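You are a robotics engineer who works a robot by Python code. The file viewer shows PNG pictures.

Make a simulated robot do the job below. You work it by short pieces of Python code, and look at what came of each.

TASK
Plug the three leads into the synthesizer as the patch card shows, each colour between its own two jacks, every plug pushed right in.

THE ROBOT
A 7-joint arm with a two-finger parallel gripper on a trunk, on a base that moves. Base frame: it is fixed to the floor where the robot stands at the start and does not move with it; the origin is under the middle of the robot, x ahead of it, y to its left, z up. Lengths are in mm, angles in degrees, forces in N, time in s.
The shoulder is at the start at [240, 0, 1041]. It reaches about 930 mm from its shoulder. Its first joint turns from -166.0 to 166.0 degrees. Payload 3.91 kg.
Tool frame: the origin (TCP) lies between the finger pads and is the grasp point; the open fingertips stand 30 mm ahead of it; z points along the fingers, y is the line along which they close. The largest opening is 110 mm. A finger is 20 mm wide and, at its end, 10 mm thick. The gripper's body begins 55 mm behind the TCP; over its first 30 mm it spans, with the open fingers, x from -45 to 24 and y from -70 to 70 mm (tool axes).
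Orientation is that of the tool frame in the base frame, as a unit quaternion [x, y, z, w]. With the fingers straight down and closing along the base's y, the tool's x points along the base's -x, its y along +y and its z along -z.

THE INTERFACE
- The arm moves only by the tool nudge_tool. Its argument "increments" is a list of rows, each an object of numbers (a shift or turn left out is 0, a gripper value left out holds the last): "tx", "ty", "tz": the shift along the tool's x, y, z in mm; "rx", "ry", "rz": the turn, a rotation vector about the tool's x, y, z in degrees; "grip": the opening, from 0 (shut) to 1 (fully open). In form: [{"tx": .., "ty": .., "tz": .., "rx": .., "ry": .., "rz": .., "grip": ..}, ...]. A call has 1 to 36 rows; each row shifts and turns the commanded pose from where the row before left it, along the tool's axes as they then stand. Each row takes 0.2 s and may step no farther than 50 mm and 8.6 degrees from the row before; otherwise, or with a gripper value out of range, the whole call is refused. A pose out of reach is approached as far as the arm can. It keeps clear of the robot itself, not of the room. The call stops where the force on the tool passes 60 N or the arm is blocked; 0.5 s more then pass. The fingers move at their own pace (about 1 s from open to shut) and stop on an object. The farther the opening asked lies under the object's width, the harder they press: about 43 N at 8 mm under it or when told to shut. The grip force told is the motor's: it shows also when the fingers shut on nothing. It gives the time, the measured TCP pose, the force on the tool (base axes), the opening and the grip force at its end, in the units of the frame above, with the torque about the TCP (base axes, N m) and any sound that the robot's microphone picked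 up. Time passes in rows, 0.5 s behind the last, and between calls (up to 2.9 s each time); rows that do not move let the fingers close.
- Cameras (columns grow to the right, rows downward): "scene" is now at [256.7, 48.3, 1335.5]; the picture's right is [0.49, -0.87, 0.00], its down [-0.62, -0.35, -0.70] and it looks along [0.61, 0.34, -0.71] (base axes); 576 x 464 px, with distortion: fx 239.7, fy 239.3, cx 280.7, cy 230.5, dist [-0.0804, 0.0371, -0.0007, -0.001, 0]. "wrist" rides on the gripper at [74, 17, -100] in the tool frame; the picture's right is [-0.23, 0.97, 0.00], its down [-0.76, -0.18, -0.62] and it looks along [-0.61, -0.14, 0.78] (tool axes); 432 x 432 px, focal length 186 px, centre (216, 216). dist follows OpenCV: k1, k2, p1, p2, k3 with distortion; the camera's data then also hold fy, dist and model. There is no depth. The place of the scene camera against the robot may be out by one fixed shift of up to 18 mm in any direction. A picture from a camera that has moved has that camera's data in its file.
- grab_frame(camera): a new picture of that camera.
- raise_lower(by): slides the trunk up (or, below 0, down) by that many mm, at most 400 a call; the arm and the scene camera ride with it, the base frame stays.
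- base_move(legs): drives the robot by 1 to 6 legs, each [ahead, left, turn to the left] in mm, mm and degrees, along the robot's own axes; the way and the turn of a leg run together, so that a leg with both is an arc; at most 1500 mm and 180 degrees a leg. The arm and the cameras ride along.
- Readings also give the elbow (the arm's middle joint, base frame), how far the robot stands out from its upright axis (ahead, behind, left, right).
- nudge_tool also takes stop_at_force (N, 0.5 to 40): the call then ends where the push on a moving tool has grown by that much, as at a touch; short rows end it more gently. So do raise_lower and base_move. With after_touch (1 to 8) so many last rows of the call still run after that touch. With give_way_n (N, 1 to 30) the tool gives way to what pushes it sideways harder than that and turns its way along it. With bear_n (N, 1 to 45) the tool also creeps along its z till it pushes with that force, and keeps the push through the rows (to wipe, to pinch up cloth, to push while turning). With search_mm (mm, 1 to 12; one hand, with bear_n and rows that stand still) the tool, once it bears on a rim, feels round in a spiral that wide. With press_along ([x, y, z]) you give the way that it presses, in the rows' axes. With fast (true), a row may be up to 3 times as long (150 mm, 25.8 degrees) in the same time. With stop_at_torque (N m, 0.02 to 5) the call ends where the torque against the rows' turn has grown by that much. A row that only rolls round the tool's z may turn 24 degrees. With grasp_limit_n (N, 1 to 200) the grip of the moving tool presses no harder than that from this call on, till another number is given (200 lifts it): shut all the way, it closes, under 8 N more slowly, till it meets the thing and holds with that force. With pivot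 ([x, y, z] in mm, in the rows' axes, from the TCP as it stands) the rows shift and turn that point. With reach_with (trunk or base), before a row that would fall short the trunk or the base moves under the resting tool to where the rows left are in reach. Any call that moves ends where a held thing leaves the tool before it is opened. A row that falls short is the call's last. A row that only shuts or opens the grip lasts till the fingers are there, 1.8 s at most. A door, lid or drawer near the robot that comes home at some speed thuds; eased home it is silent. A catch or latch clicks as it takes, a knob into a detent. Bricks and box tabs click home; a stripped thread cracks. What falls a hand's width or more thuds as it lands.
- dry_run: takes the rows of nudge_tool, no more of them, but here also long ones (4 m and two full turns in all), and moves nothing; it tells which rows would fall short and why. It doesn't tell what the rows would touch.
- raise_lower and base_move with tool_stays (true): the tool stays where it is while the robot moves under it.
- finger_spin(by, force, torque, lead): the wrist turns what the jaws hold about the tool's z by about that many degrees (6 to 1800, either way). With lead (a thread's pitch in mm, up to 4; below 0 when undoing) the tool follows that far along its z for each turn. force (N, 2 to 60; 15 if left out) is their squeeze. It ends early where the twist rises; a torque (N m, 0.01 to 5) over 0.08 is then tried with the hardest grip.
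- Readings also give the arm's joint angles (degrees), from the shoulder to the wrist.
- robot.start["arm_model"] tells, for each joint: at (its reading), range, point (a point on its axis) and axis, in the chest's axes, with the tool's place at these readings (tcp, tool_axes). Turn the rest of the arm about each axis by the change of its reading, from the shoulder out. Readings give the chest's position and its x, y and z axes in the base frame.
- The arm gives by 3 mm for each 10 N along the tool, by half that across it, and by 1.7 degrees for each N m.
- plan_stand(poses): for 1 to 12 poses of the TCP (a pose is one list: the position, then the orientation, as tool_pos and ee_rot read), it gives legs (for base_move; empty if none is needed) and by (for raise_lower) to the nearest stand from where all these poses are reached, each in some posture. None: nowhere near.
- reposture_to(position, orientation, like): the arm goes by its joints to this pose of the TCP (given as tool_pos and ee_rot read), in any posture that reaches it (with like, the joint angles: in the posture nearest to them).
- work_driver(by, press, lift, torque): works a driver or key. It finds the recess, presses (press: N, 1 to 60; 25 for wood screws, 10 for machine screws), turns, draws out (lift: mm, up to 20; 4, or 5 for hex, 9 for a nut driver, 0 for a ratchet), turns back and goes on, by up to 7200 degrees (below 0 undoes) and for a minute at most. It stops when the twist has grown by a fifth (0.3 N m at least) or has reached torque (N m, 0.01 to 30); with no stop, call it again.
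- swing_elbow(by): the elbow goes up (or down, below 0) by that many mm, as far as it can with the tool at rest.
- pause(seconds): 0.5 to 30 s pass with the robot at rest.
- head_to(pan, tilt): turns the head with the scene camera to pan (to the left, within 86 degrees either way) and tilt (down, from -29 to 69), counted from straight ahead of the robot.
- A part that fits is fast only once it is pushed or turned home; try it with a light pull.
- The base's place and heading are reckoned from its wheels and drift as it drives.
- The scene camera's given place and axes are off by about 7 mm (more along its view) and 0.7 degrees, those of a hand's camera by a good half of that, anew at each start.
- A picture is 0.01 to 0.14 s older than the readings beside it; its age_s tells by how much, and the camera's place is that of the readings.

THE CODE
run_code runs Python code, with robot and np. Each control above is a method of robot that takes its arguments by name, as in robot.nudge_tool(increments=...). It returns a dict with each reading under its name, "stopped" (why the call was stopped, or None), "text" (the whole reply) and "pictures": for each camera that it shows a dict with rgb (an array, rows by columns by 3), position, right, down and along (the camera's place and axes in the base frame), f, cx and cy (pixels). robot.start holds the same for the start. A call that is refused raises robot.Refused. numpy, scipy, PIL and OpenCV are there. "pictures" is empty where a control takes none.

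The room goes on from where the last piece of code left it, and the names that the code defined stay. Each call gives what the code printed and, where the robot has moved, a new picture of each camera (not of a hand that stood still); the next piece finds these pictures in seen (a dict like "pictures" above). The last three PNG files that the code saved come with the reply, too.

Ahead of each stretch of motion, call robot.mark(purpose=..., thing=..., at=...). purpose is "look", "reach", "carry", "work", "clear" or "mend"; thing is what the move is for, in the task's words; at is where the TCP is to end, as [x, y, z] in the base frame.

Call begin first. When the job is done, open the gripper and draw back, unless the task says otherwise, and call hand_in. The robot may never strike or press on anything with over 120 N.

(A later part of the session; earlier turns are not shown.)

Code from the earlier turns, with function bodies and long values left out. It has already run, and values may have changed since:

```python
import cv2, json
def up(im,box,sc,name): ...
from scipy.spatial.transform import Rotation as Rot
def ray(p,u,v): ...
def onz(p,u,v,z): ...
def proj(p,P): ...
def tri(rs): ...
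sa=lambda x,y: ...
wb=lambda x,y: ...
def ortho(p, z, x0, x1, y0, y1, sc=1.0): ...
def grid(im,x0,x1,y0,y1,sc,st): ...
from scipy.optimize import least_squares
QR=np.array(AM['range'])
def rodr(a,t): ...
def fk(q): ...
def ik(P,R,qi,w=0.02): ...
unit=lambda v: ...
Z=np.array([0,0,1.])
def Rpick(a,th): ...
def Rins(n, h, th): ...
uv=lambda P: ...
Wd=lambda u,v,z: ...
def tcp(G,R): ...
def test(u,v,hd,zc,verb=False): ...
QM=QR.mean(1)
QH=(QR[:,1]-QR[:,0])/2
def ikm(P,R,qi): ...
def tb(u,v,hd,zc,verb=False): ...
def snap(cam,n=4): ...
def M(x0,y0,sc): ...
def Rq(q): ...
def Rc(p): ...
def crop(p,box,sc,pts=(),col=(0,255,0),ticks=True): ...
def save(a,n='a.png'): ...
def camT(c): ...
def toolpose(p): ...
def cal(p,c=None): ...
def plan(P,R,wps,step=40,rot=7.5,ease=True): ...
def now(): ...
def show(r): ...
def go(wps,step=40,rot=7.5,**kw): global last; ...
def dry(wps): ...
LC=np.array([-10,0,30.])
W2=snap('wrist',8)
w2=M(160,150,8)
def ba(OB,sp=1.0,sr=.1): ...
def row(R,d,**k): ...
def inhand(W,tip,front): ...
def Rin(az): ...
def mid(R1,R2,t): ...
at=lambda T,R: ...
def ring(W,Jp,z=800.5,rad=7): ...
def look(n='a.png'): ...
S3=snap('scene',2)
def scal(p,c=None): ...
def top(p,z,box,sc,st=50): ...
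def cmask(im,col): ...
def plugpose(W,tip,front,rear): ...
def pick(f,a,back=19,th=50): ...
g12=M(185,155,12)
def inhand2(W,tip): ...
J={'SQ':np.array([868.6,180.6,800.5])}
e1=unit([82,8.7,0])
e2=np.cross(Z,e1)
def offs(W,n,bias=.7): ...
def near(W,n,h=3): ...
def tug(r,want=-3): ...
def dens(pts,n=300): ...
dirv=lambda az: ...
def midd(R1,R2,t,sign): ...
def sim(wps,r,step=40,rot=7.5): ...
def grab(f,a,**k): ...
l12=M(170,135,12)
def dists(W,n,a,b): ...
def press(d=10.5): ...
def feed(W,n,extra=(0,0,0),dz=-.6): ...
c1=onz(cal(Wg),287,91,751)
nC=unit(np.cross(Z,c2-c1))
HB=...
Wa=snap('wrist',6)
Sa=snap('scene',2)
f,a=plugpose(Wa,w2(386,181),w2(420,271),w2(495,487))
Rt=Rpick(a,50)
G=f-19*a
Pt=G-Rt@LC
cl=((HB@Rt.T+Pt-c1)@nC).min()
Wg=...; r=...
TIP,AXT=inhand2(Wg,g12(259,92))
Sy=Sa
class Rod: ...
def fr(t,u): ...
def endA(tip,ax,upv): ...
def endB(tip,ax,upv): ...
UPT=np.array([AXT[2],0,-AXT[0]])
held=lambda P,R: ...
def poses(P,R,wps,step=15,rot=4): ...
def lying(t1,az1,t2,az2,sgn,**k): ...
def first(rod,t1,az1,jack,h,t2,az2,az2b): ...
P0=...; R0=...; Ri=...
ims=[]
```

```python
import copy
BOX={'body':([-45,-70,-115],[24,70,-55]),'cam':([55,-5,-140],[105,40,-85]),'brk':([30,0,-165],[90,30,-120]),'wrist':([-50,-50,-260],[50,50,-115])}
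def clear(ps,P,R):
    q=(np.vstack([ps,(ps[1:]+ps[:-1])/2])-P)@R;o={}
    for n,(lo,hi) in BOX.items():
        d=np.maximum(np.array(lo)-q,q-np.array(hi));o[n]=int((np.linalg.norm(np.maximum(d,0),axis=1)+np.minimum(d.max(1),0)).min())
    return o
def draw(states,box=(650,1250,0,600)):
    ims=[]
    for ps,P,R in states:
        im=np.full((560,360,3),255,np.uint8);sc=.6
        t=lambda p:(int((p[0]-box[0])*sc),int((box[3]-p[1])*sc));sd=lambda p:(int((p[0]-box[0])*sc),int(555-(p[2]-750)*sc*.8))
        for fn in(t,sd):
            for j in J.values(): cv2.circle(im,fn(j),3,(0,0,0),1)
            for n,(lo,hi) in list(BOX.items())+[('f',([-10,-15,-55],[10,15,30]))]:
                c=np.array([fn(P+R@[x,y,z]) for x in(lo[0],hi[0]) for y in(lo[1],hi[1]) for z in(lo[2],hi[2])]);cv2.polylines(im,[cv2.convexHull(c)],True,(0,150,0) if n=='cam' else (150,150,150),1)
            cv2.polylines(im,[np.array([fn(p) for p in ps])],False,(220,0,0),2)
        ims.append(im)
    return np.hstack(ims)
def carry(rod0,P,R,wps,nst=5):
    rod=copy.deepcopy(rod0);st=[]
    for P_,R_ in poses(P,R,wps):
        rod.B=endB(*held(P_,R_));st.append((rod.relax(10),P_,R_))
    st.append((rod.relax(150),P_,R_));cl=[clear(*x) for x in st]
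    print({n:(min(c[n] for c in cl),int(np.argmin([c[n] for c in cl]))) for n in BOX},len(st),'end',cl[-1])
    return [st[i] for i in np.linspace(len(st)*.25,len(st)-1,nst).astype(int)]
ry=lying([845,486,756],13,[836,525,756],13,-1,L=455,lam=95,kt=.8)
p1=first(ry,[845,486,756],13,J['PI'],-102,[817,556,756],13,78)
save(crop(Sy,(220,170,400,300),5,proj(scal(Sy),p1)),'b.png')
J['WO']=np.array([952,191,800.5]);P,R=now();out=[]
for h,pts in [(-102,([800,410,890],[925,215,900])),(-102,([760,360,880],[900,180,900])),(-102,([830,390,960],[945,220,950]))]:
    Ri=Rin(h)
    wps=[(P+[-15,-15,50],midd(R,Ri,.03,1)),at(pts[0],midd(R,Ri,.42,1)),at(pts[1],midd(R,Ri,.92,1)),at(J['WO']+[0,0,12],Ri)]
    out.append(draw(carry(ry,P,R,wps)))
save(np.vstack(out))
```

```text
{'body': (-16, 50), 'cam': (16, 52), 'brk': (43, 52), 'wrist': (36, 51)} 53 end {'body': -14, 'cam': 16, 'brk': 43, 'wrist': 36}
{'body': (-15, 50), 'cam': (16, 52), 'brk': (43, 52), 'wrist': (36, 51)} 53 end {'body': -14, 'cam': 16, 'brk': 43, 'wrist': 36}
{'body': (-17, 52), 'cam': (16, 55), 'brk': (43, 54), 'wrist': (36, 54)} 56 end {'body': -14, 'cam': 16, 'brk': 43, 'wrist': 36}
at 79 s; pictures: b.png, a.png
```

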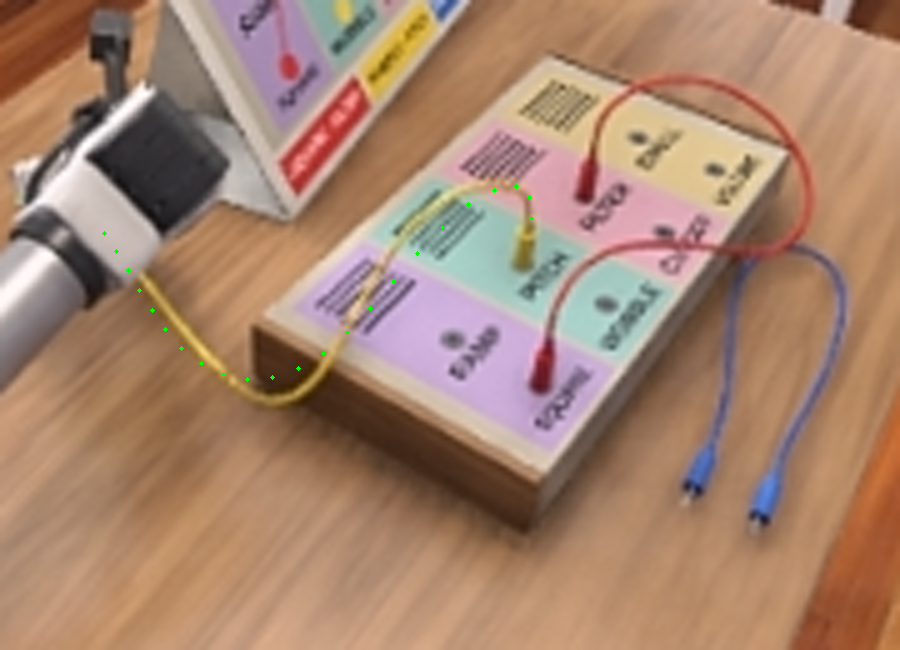

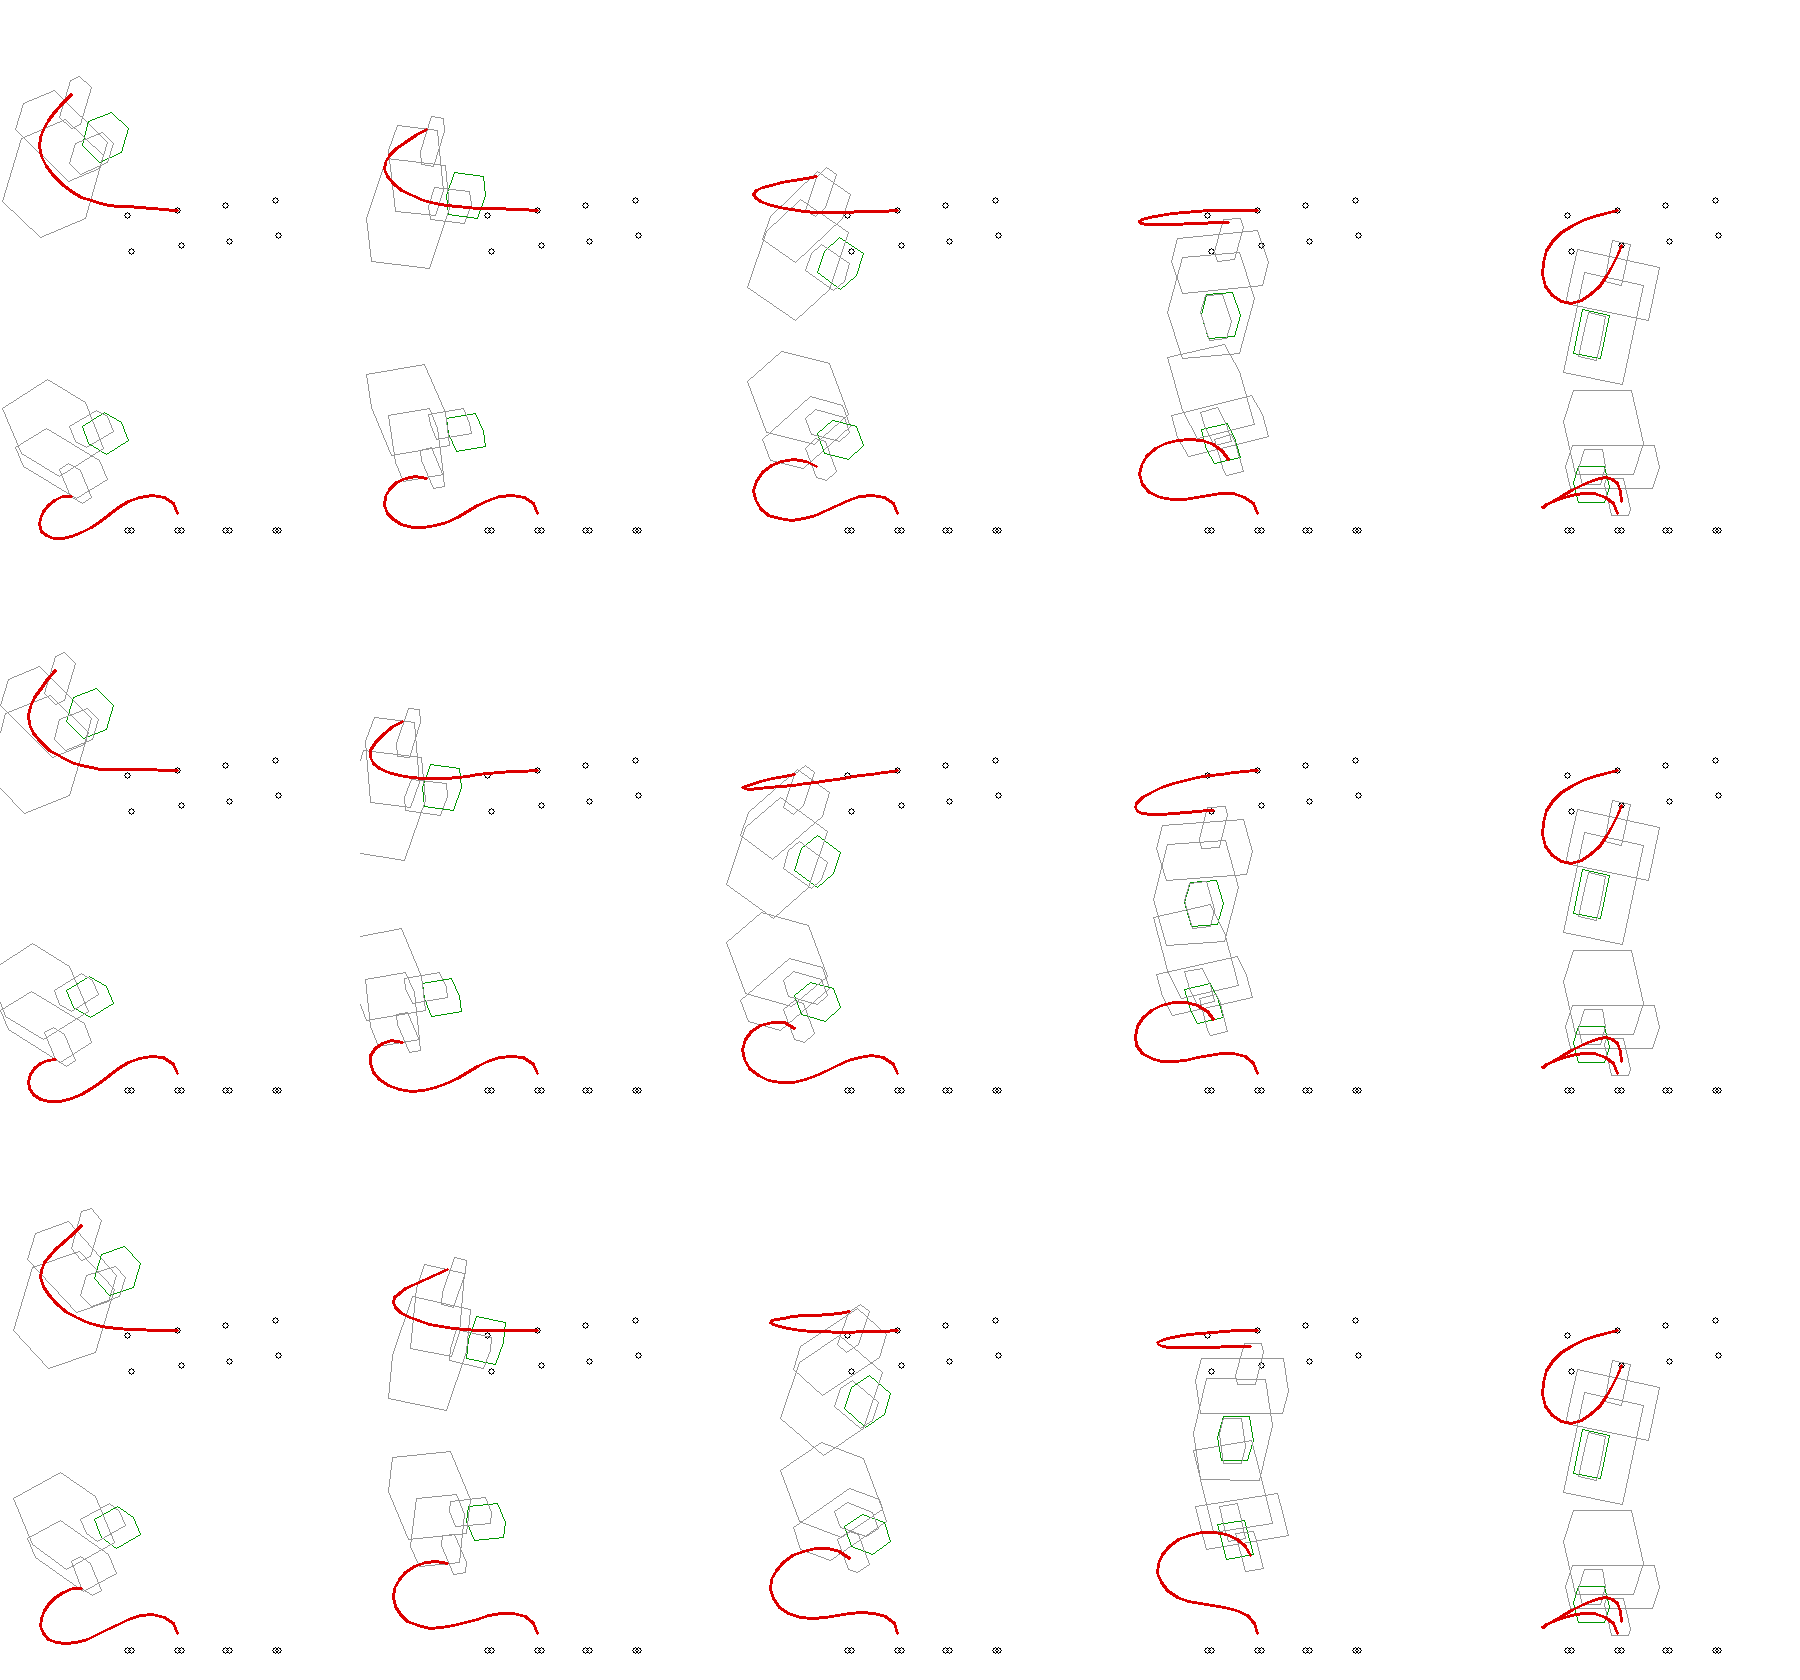

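```python
Ri=Rin(-104);P,R=now()
wps=[(P+[-15,-15,50],midd(R,Ri,.03,1)),at([805,410,890],midd(R,Ri,.42,1)),at([938,215,898],midd(R,Ri,.93,1)),at(J['WO']+[0,0,11],Ri)]
print(min(((HB@R_.T+P_-c1)@nC)[(HB@R_.T+P_)[:,1]>400].min(initial=999) for P_,R_ in poses(P,R,wps)))
if sim(wps,r,35,7.5):
    robot.mark(purpose='carry',thing='second yellow plug to the WOBBLE jack',at=wps[-1][0].tolist())
    r=go(wps,step=35,rot=7.5)
    Wh=look();dists(Wh,'WO','CU','RA');offs(Wh,'WO')
    Sa=snap('scene',2);save(crop(Sa,(240,160,420,310),6),'b.png')
```

```text
25.345004527862997
0 [796.5 500.6 813.2] [-56.   79.3  95.1  97.7 151.2  77.9 -81.2] 0 elbow [405.  307.3 973.7]
4 [783.8 455.1 877. ] [-59.3  91.2  95.9 109.6 141.1  79.7 -60.4] 0 elbow [ 382.7  312.  1047.1]
8 [778.7 403.  911.7] [-60.3 101.7  96.4 118.3 131.9  79.  -38.4] 0 elbow [ 377.9  304.6 1112.7]
12 [786.2 347.3 927.9] [-57.7 110.4  96.8 123.7 123.5  78.2 -16.4] 0 elbow [ 396.9  292.3 1165.1]
16 [837.  284.4 938.9] [-45.6 116.3  98.2 121.1 114.2  80.4   6.6] 0 elbow [ 468.3  277.1 1198.7]
20 [900.7 224.3 945.5] [-30.2 118.6 101.3 112.5 106.3  83.9  33.2] 0 elbow [ 551.   249.5 1209.5]
24 [940.3 178.8 903.6] [-17.7 115.3 108.  105.9 105.5  85.7  53.8] 0 elbow [ 616.5  225.4 1187.6]
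25 [946.6 170.2 860.6] [-14.3 111.7 112.2 104.5 108.5  84.9  55.3] 0 elbow [ 636.9  222.  1163.9]
26 every row is in reach
{'stopped': None, 'time': 84.4, 'tool_pos': [948.3, 170.3, 862.8], 'wrist_force': [-0.7, -0.5, 0.5], 'wrist_torque': [-0.02, 0.0, -0.01], 'grip_width': 10.1, 'gripper_force': 42.4, 'joint angles': [-16.7, 104.4, 105.2, 104.0, 114.2, 92.1, 58.3], 'elbow': [630.2, 238.2, 1125.1], "joints allow a turn about the tool's z of": [120.0, -250.0], 'robot x, y, heading': [249.2, -212.1, 43.2], 'chest position': [354.5, -115.5, 1043.4]}
err [ 2.  -0.4  2.3] [-0.1 -0.1  0.2]
tip [954.  190.5 813.9] axis [  0.2  -0.2 -57.3]
[(array([951.6, 190.6, 800.5]), 0.88), (array([1033.9,  199. ,  800.5]), 0.94), (array([857.9, 237.9, 800.5]), 0.4)] [np.float64(82.71), np.float64(104.97)]
ring [951.6 190.6 800.5] 0.88 offset [ -2.4   0.2 -13.4] depth -0.4 side 2.4
at 85 s; pictures: scene, wrist, a.png, b.png
```

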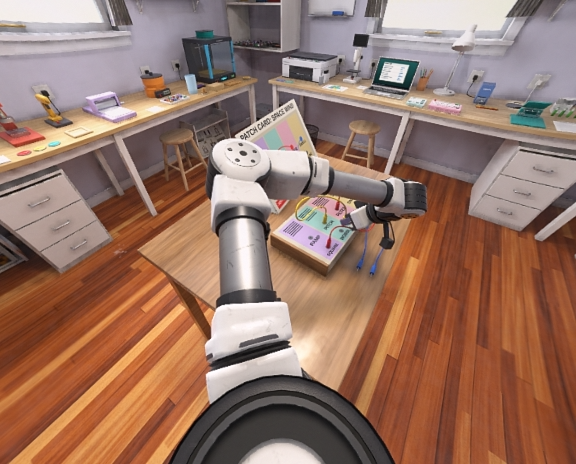

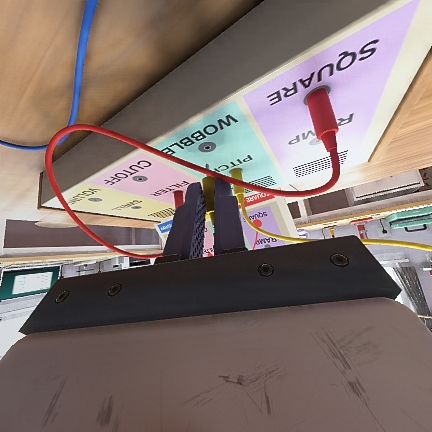

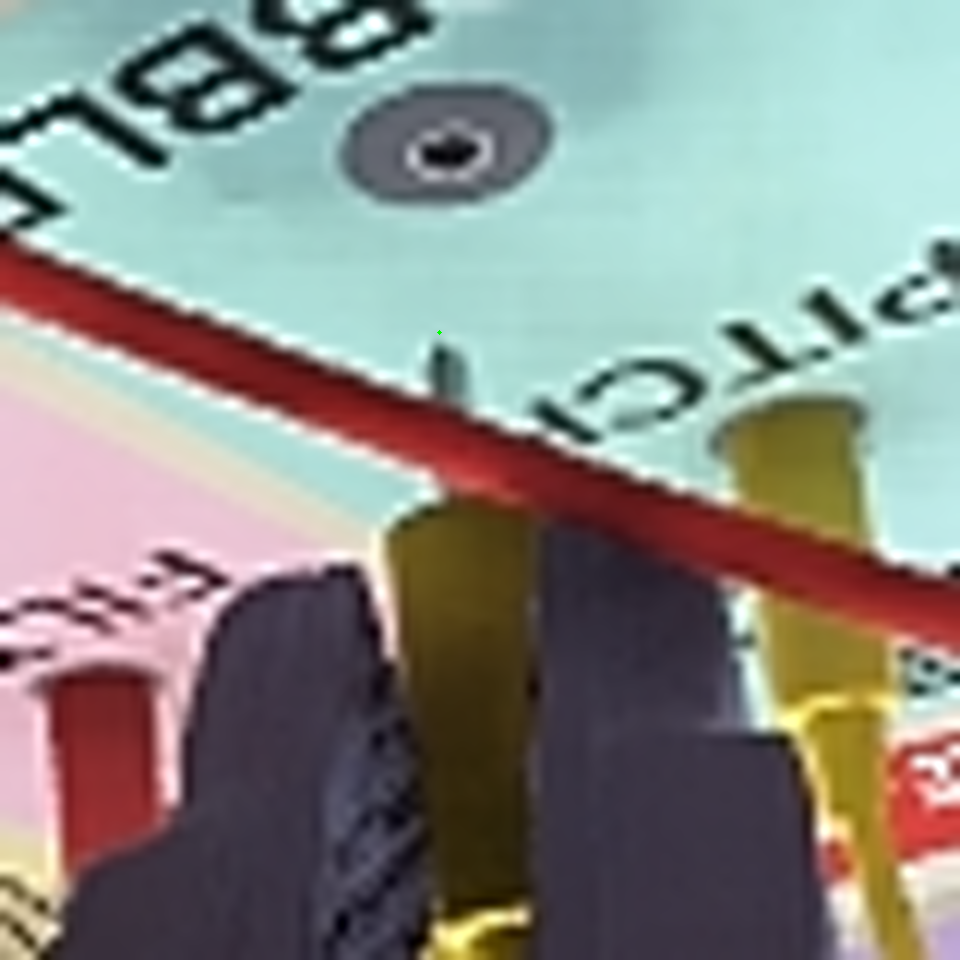

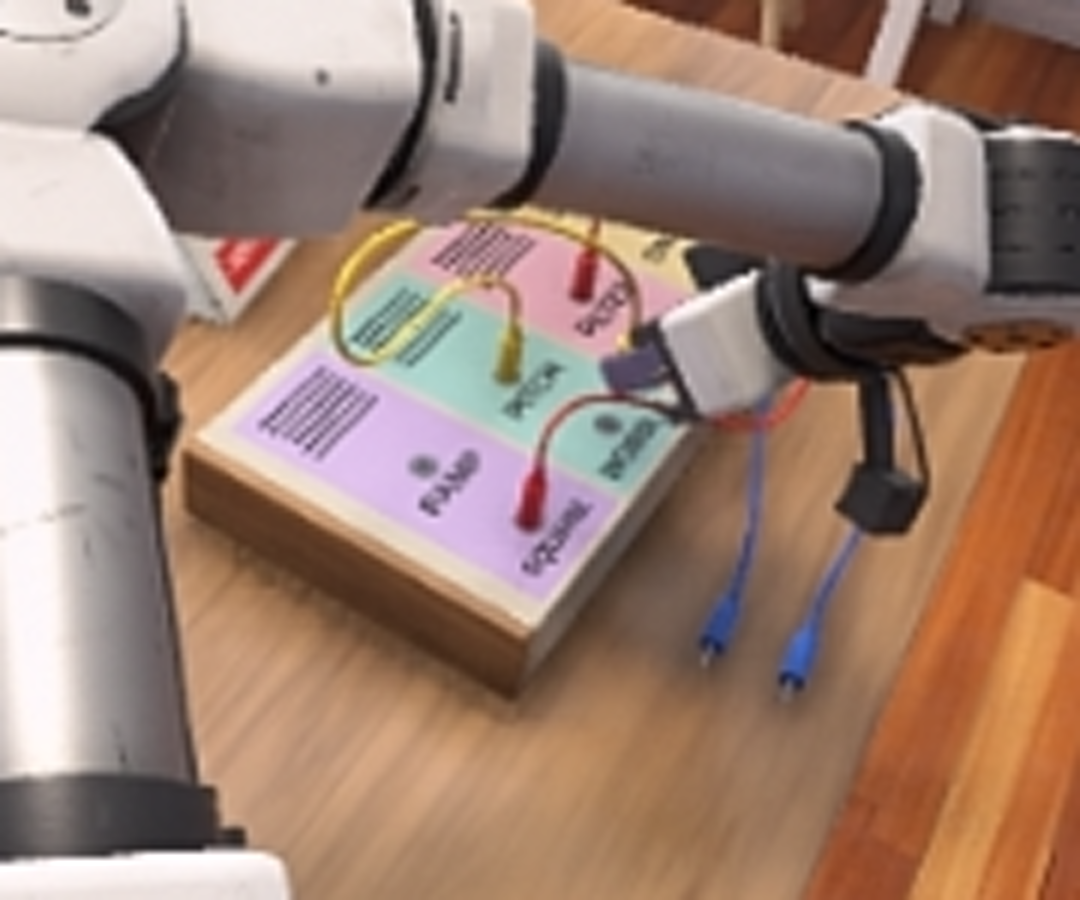

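```python
TIP,_=inhand2(Wg,l12(440,337))
P,R=now()
robot.mark(purpose='work',thing='push the yellow plug into the WOBBLE jack',at=(P+[-2.4,0,-28]).tolist())
Wn=near(Wh,'WO',h=3.5);dists(Wn,'WO','CU','RA')
```

```text
tip [14.7 -0.1 51.1] [0.642, 0.0, 0.767]
ring [951.6 190.6 800.5] 0.88 offset [ -2.3   0.2 -13.8] depth -0.4 side 2.4
{'stopped': None, 'time': 86.0, 'tool_pos': [946.2, 169.7, 851.3], 'wrist_force': [0.6, -0.5, 0.6], 'wrist_torque': [-0.03, -0.02, 0.04], 'grip_width': 10.1, 'gripper_force': 42.6, 'joint angles': [-16.7, 103.6, 106.2, 104.4, 115.1, 91.5, 57.3], 'elbow': [626.9, 240.9, 1119.1], "joints allow a turn about the tool's z of": [120.0, -250.0], 'robot x, y, heading': [249.2, -212.1, 43.2], 'chest position': [354.6, -115.5, 1043.3]}
tip [951.4 190.6 802.5] axis [  0.2  -0.2 -57.3]
ring [951.4 189.6 800.5] 0.7 offset [ 0.  -0.9 -2. ] depth -0.9 side -0.2
[(array([951.4, 189.6, 800.5]), 0.7), (array([1033.7,  198. ,  800.5]), 0.95), (array([859.3, 240.5, 800.5]), 0.26)] [np.float64(82.71), np.float64(105.24)]
at 86 s; pictures: scene, wrist, a.png
```

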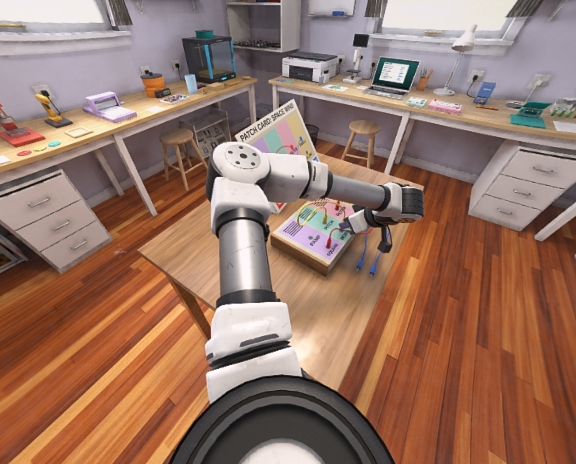

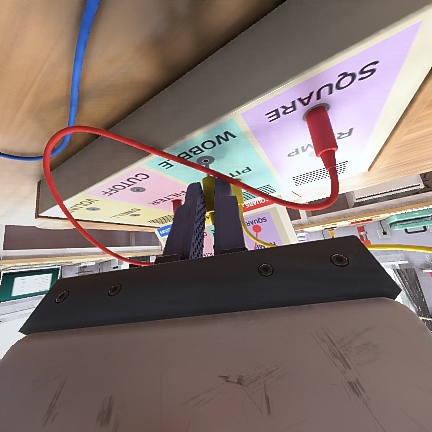

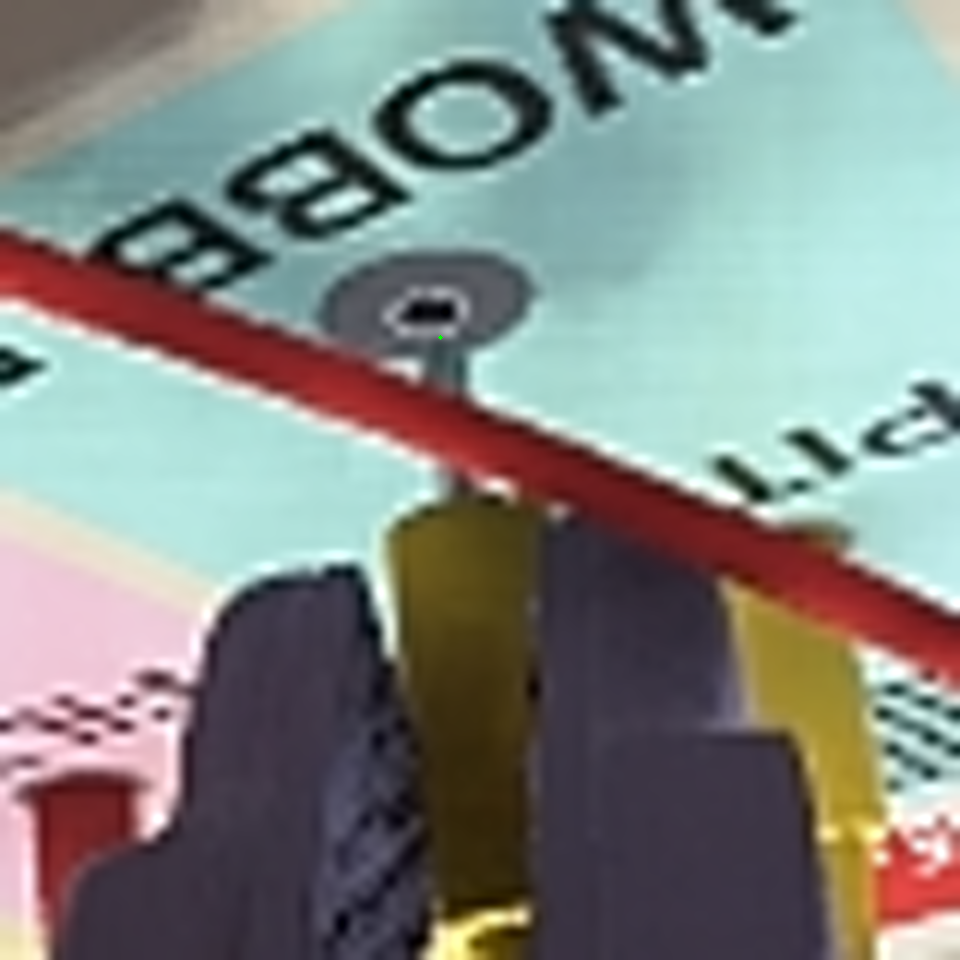

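```python
Sa=snap('scene',4);cs=scal(Sa);cw=cal(Wn)
save(crop(Sa,(315,205,385,255),14),'b.png');save(crop(Wn,(30,100,360,280),4),'a.png')
im=Wn['rgb'].astype(float);red=np.clip((im[...,0]-np.maximum(im[...,1],im[...,2]))/np.maximum(im[...,0],1)-.35,0,1)
pts=[]
for u in range(80,322,2):
    v0=np.interp(u,[70,110,170,210,250,290,320],[129,135,157,171,188,204,206]);vs=np.arange(int(v0)-6,int(v0)+7);w=red[vs,u]
    if w.sum()>.3: pts.append((u,(w@vs)/w.sum()))
pts=np.array(pts);co=np.polyfit(pts[:,0],pts[:,1],7);rw=[(u,ray(cw,u,np.polyval(co,u))) for u in np.arange(80,321,.5)]
im=Sa['rgb'].astype(float);rs_=np.clip((im[...,0]-np.maximum(im[...,1],im[...,2]))/np.maximum(im[...,0],1)-.1,0,1)
for u in range(333,372,2):
    vs=np.arange(226,240);w=rs_[vs,u]**4
    if w.sum()>0:
        v=w@vs/w.sum();b=min(((uu,tri([ray(cs,u,v),x])) for uu,x in rw),key=lambda t:t[1][1][0]);print(u,round(v,1),b)
P,R=now();print([P+R@[10,y,30] for y in(-15,15)])
```

```text
333 229.1 (np.float64(318.0), (array([882.1, 182.5, 858.2]), [0.0, 0.0]))
335 228.2 (np.float64(302.0), (array([890.4, 181.2, 856.7]), [0.0, 0.0]))
337 228.0 (np.float64(289.5), (array([896.9, 178.5, 854.5]), [0.0, 0.0]))
339 229.0 (np.float64(293.5), (array([895.1, 171.1, 857. ]), [0.0, 0.0]))
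341 229.2 (np.float64(282.5), (array([900.2, 167.5, 854.9]), [0.0, 0.0]))
343 230.0 (np.float64(283.0), (array([899.9, 161. , 856.5]), [0.0, 0.0]))
345 230.0 (np.float64(246.0), (array([917.4, 162.6, 842.4]), [0.0, 0.0]))
347 230.9 (np.float64(252.0), (array([913. , 154.4, 847.7]), [0.0, 0.0]))
349 239.0 (np.float64(320.0), (array([884. , 131. , 862.7]), [5.8, 5.8]))
351 238.4 (np.float64(320.0), (array([885.7, 126.9, 864.6]), [4.2, 4.2]))
353 238.1 (np.float64(320.0), (array([887.2, 122.4, 866.2]), [3.1, 3.1]))
355 237.2 (np.float64(320.5), (array([888.9, 118.7, 868.3]), [1.1, 1.1]))
357 235.8 (np.float64(294.0), (array([896.2, 117.2, 867.8]), [0.0, 0.0]))
359 233.7 (np.float64(159.0), (array([952.6, 132.3, 822.2]), [0.0, 0.0]))
361 233.3 (np.float64(128.0), (array([975.9, 134.3, 804.7]), [0.0, 0.0]))
363 233.3 (np.float64(109.5), (array([989.2, 132.6, 795.8]), [0.0, 0.0]))
365 232.9 (np.float64(91.0), (array([1005.8,  132. ,  785.5]), [0.0, 0.0]))
367 232.7 (np.float64(80.0), (array([1010.8,  127.9,  785. ]), [0.3, 0.3]))
369 231.5 (np.float64(80.0), (array([1008. ,  124. ,  791.8]), [3.9, 3.9]))
371 229.5 (np.float64(80.0), (array([1008.3,  121.8,  797. ]), [8.1, 8.1]))
[array([963.4, 177.5, 821.9]), array([934.3, 184.6, 821.8])]
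at 86 s; pictures: b.png, a.png
```

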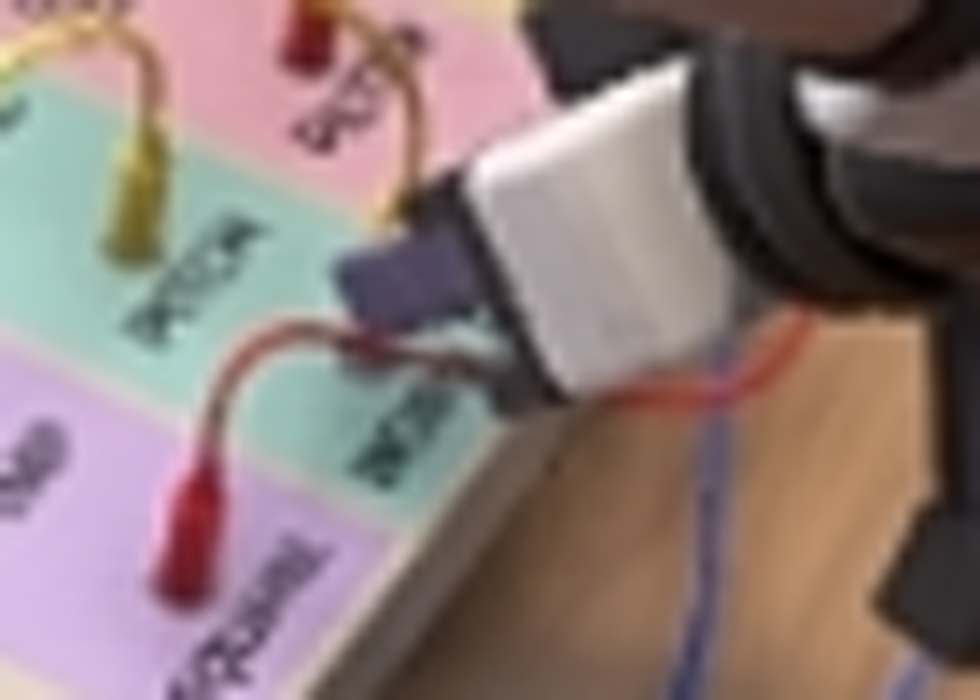

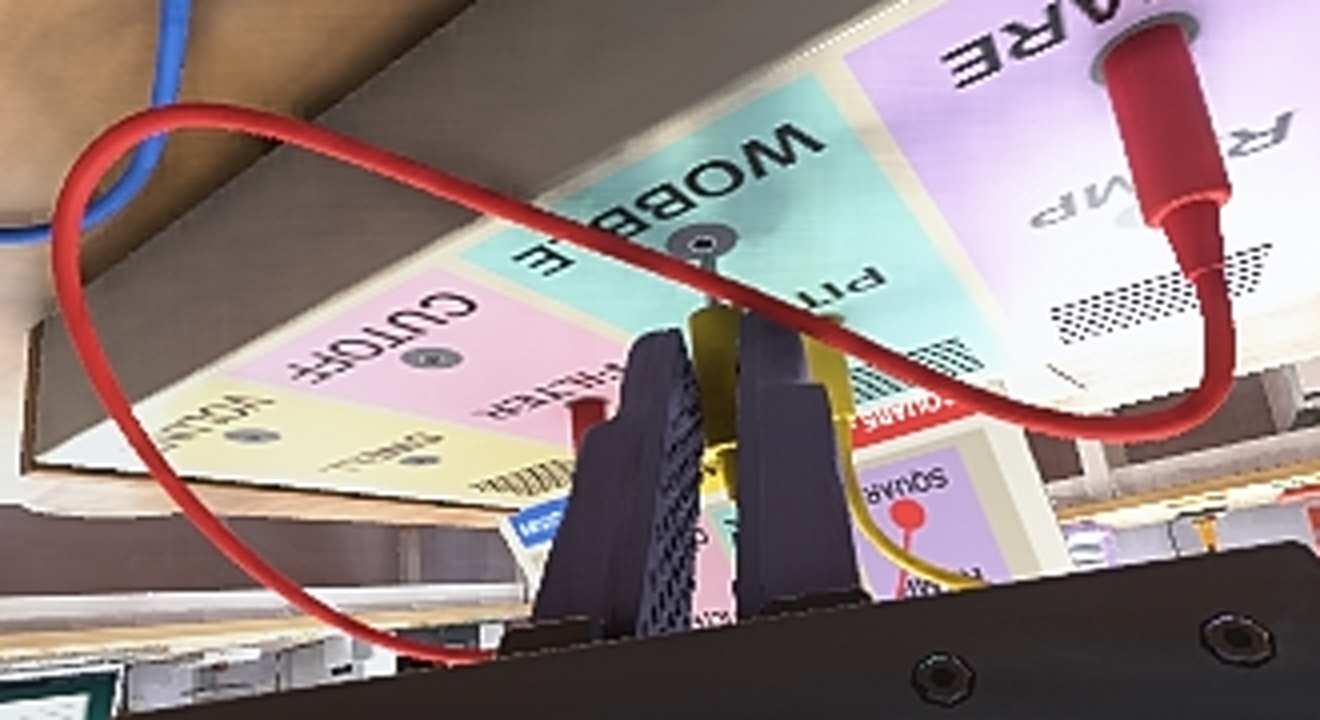

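```python
T=feed(Wn,'WO',dz=0)
if T[2]<794: r=press(T[2]-786+7)
Wq=look()
```

```text
ring [951.4 189.6 800.5] 0.7 offset [ 0.  -0.9 -2. ] depth -0.9 side -0.2
{'stopped': "stopped in row 12: the force on the tool changed by as much as was asked; the commanded pose now lies on the row's line, as far along as the tool got", 'time': 89.2, 'tool_pos': [946.2, 168.5, 838.5], 'wrist_force': [0.0, -0.1, -0.5], 'wrist_torque': [-0.02, 0.0, 0.03], 'grip_width': 10.1, 'gripper_force': 42.7, 'joint angles': [-16.1, 102.7, 107.6, 104.3, 116.5, 91.0, 56.3], 'elbow': [635.8, 242.7, 1109.3], "joints allow a turn about the tool's z of": [120.0, -250.0], 'robot x, y, heading': [249.2, -212.1, 43.2], 'chest position': [354.6, -115.5, 1043.2], 'stopped in row 12': "the force on the tool changed by as much as was asked; the commanded pose now lies on the row's line, as far along as the tool got"}
tip [951.3 190.2 789.6]
{'stopped': None, 'time': 91.0, 'tool_pos': [946.6, 170.1, 833.0], 'wrist_force': [-0.2, 1.1, 12.5], 'mean force': [-0.56, 0.93, 11.85], 'wrist_torque': [0.19, -0.02, 0.0], 'grip_width': 10.1, 'gripper_force': 42.6, 'joint angles': [-15.7, 102.2, 108.2, 103.8, 117.0, 91.0, 56.2], 'elbow': [637.6, 240.8, 1106.4], "joints allow a turn about the tool's z of": [120.0, -250.0], 'robot x, y, heading': [249.2, -212.1, 43.2], 'chest position': [352.0, -116.5, 1042.4], 'heard': 'snap'}
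tip [951.1 189.9 785.5] axis [  0.1   0.5 -57.3]
at 91 s; pictures: scene, wrist, a.png
```

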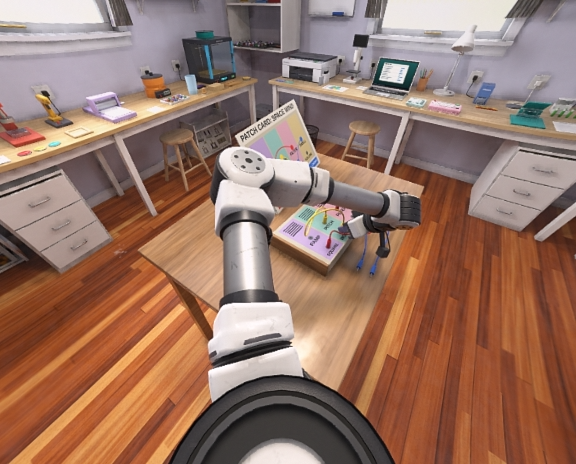

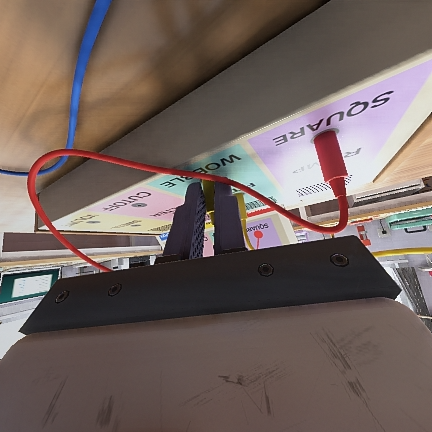

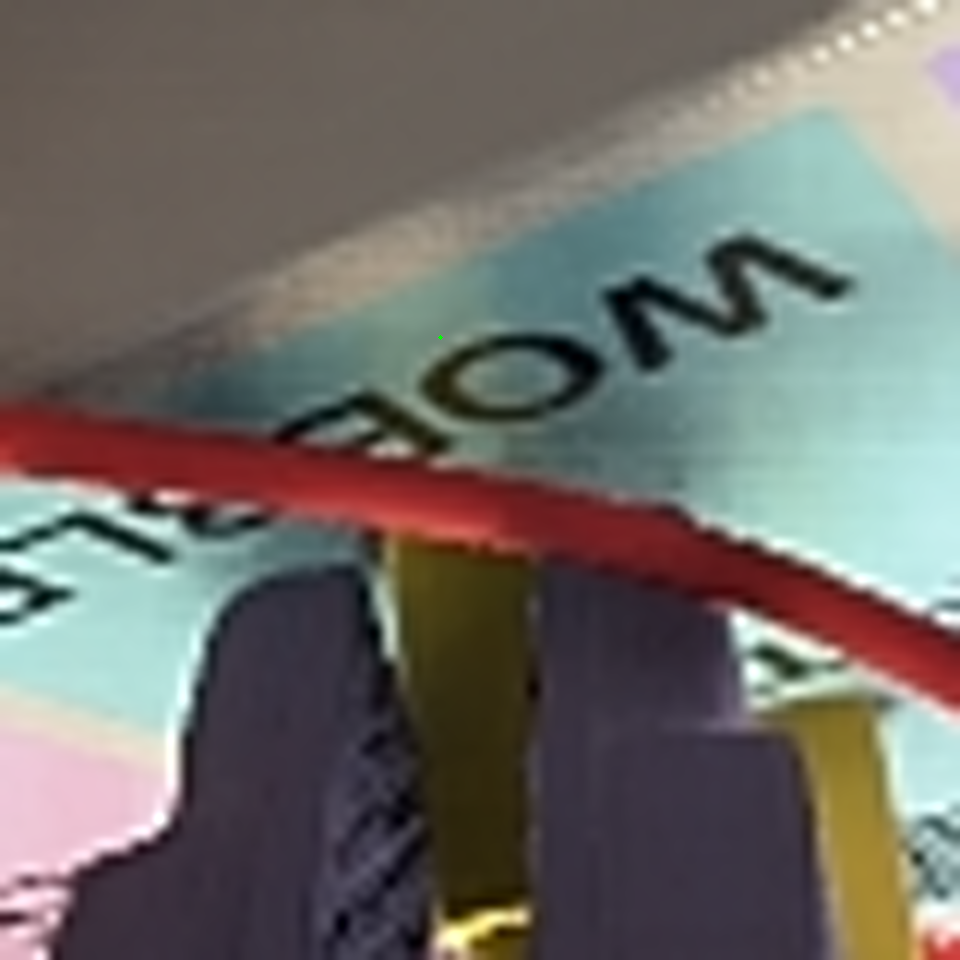

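```python
r=tug(r,-3.5);P,R=now();T=P+R@TIP;print(T)
if T[2]<787.3 and r['mean force'][2]<-.8:
    robot.mark(purpose='clear',thing='second yellow plug in the WOBBLE jack',at=(P-R[:,2]*140).tolist())
    r=robot.nudge_tool(increments=[row(R,[0,0,r['mean force'][2]*.6]),dict(grip=28/110)]+[dict(tz=-d) for d in(15,25,35,35,30)]);show(r)
Wa=snap('wrist',6);Sa=snap('scene',2)
save(crop(Wa,(0,0,400,300),3));save(crop(Sa,(260,150,420,300),6),'b.png')
```

```text
{'stopped': None, 'time': 92.2, 'tool_pos': [946.6, 170.6, 833.4], 'wrist_force': [1.5, -1.3, -3.4], 'mean force': [1.65, -1.0, -2.22], 'wrist_torque': [-0.09, -0.04, -0.02], 'grip_width': 10.1, 'gripper_force': 42.7, 'joint angles': [-16.2, 102.4, 107.8, 104.0, 116.4, 90.5, 56.6], 'elbow': [632.5, 239.8, 1108.4], "joints allow a turn about the tool's z of": [120.0, -250.0], 'robot x, y, heading': [249.2, -212.2, 43.2], 'chest position': [355.0, -116.7, 1043.3]}
[951.6 190.3 786.4]
{'stopped': None, 'time': 94.3, 'tool_pos': [922.8, 82.9, 942.7], 'wrist_force': [-0.8, -0.4, 0.1], 'wrist_torque': [-0.04, 0.01, -0.04], 'grip_width': 28.0, 'gripper_force': 0.1, 'joint angles': [-12.6, 110.5, 95.9, 110.7, 103.7, 102.4, 52.2], 'elbow': [644.9, 213.3, 1164.5], "joints allow a turn about the tool's z of": [120.0, -220.0], 'robot x, y, heading': [249.2, -212.1, 43.2], 'chest position': [352.4, -117.0, 1043.9]}
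at 95 s; pictures: scene, wrist, a.png, b.png
```

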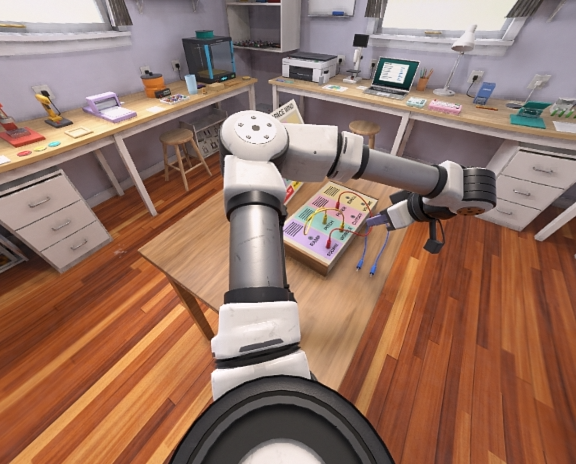

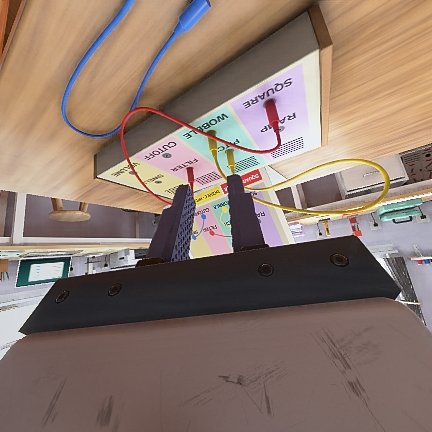

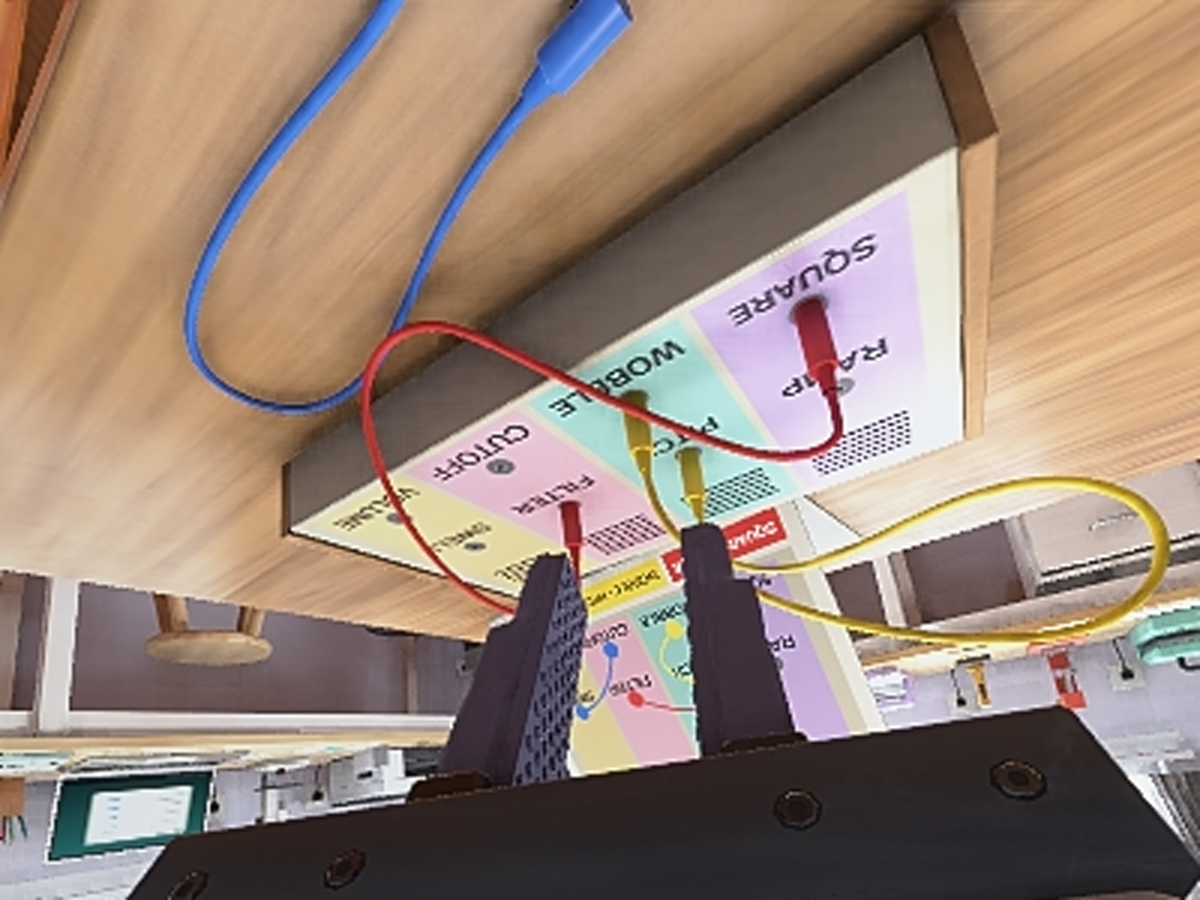

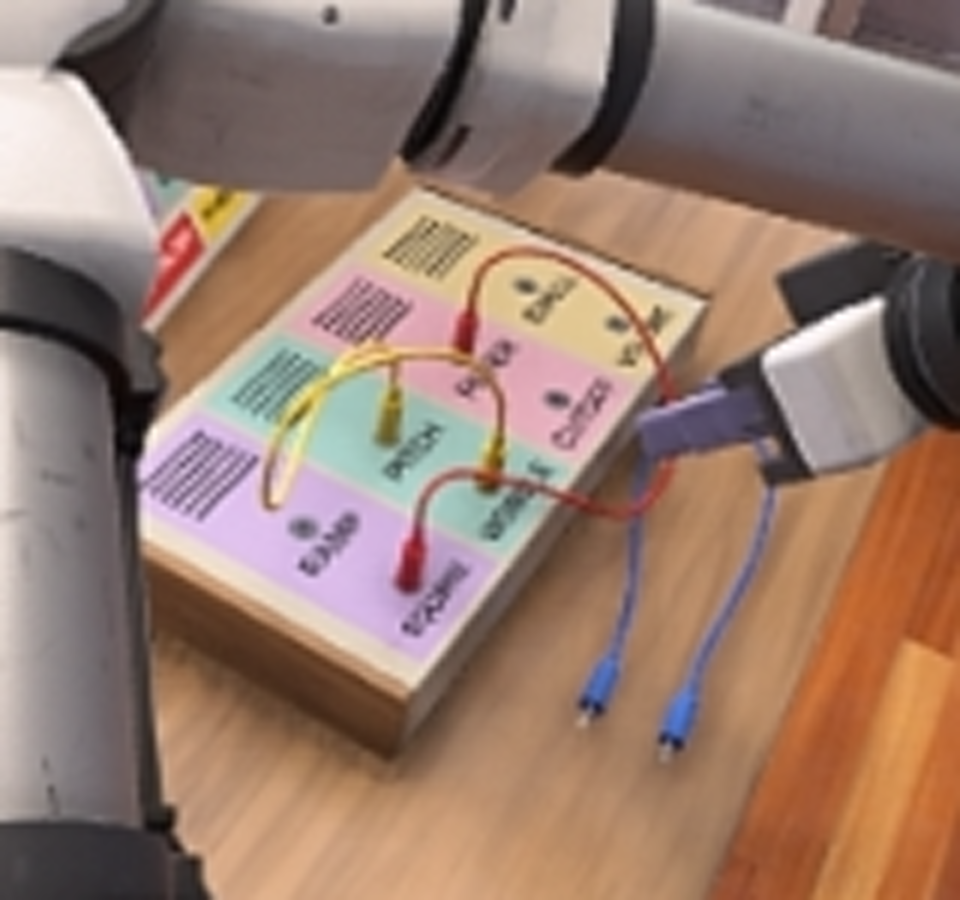

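```python
save(top(scal(Sy),753,(520,1300,-150,350),1.6),'b.png')
cw=cal(Wa);ee=[onz(scal(Sy),*u,750) for u in[(338,388),(423,185)]];print(ee)
E0=onz(cal(W2),251,38,750);print('corner',E0)
U2=unit(ee[1]-E0);V2=np.cross(Z,U2);print(np.degrees(np.arctan2(U2[1],U2[0])))
def ikx(P,R,qi):
    def f(q):
        p,r,_=fk(q)
        return np.r_[p-P,Rot.from_matrix(r@R.T).as_rotvec()*300,np.exp(-(QH-abs(q-QM))/10),0.0001*(q-qi)]
    r=least_squares(f,qi,bounds=(QR[:,0],QR[:,1]),max_nfev=200);return r.x,np.linalg.norm(r.fun[:6])
qb=np.array([-40,96,112,105,54,100,137.]);qi_=np.array([-20,102,107,100,118,85,60.])
def tb2(u,v,hd,zc):
    Rb=rodr(Z,np.radians(hd));B=E0+u*U2+v*V2;B[2]=zc;C=B+Rb@[142,0,0];out=[]
    for n,P,R,qq in [(f'p{az}',np.array([x,y,750])-Rpick(dirv(az),50)@LC,Rpick(dirv(az),50),qb) for x,y,az in[(918,90,176),(925,50,190),(925,50,205)]]+[(n,*at(J[n],Rin(-108)),qi_) for n in('SW','CU')]:
        q,e=ikx(Rb.T@(P-C),Rb.T@R,qq);m=QH-abs(q-QM);out.append(f"{n}:{e:.0f}/{m.min():.0f}j{m.argmin()+1}")
    print(u,v,hd,zc,B[:2],*out)
for a_ in [(-100,-370,70,1043),(0,-385,75,1043),(60,-385,85,1043),(120,-385,95,1043),(0,-385,75,1140),(60,-385,85,1140),(120,-385,95,1140),(120,-385,80,1140),(0,-385,60,1140)]: tb2(*a_)
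```

```text
[array([603.4, -46.6, 750. ]), array([1473. ,  101.5,  750. ])]
corner [591.4 -46.2 750. ]
9.508495306308566
-100 -370 70 1043 [ 553.9 -427.6] p176:0/2j7 p190:0/12j6 p205:0/15j6 SW:0/32j2 CU:0/29j6
0 -385 75 1043 [ 655.  -425.9] p176:0/7j7 p190:0/15j6 p205:0/17j6 SW:0/32j2 CU:0/16j4
60 -385 85 1043 [ 714.2 -416. ] p176:0/10j7 p190:0/17j6 p205:0/18j6 SW:0/31j4 CU:0/12j4
120 -385 95 1043 [ 773.3 -406.1] p176:0/11j7 p190:0/17j6 p205:0/19j6 SW:0/27j4 CU:0/8j4
0 -385 75 1140 [ 655.  -425.9] p176:0/7j7 p190:0/17j7 p205:0/19j6 SW:0/27j5 CU:0/20j4
60 -385 85 1140 [ 714.2 -416. ] p176:0/10j7 p190:0/19j6 p205:0/20j6 SW:0/26j5 CU:0/16j4
120 -385 95 1140 [ 773.3 -406.1] p176:0/12j7 p190:0/19j3 p205:0/21j6 SW:0/25j5 CU:0/13j4
120 -385 80 1140 [ 773.3 -406.1] p176:0/13j7 p190:0/18j3 p205:0/19j3 SW:0/21j5 CU:0/6j4
0 -385 60 1140 [ 655.  -425.9] p176:0/5j7 p190:0/15j7 p205:0/19j6 SW:0/25j5 CU:0/17j4
at 95 s; pictures: b.png
```

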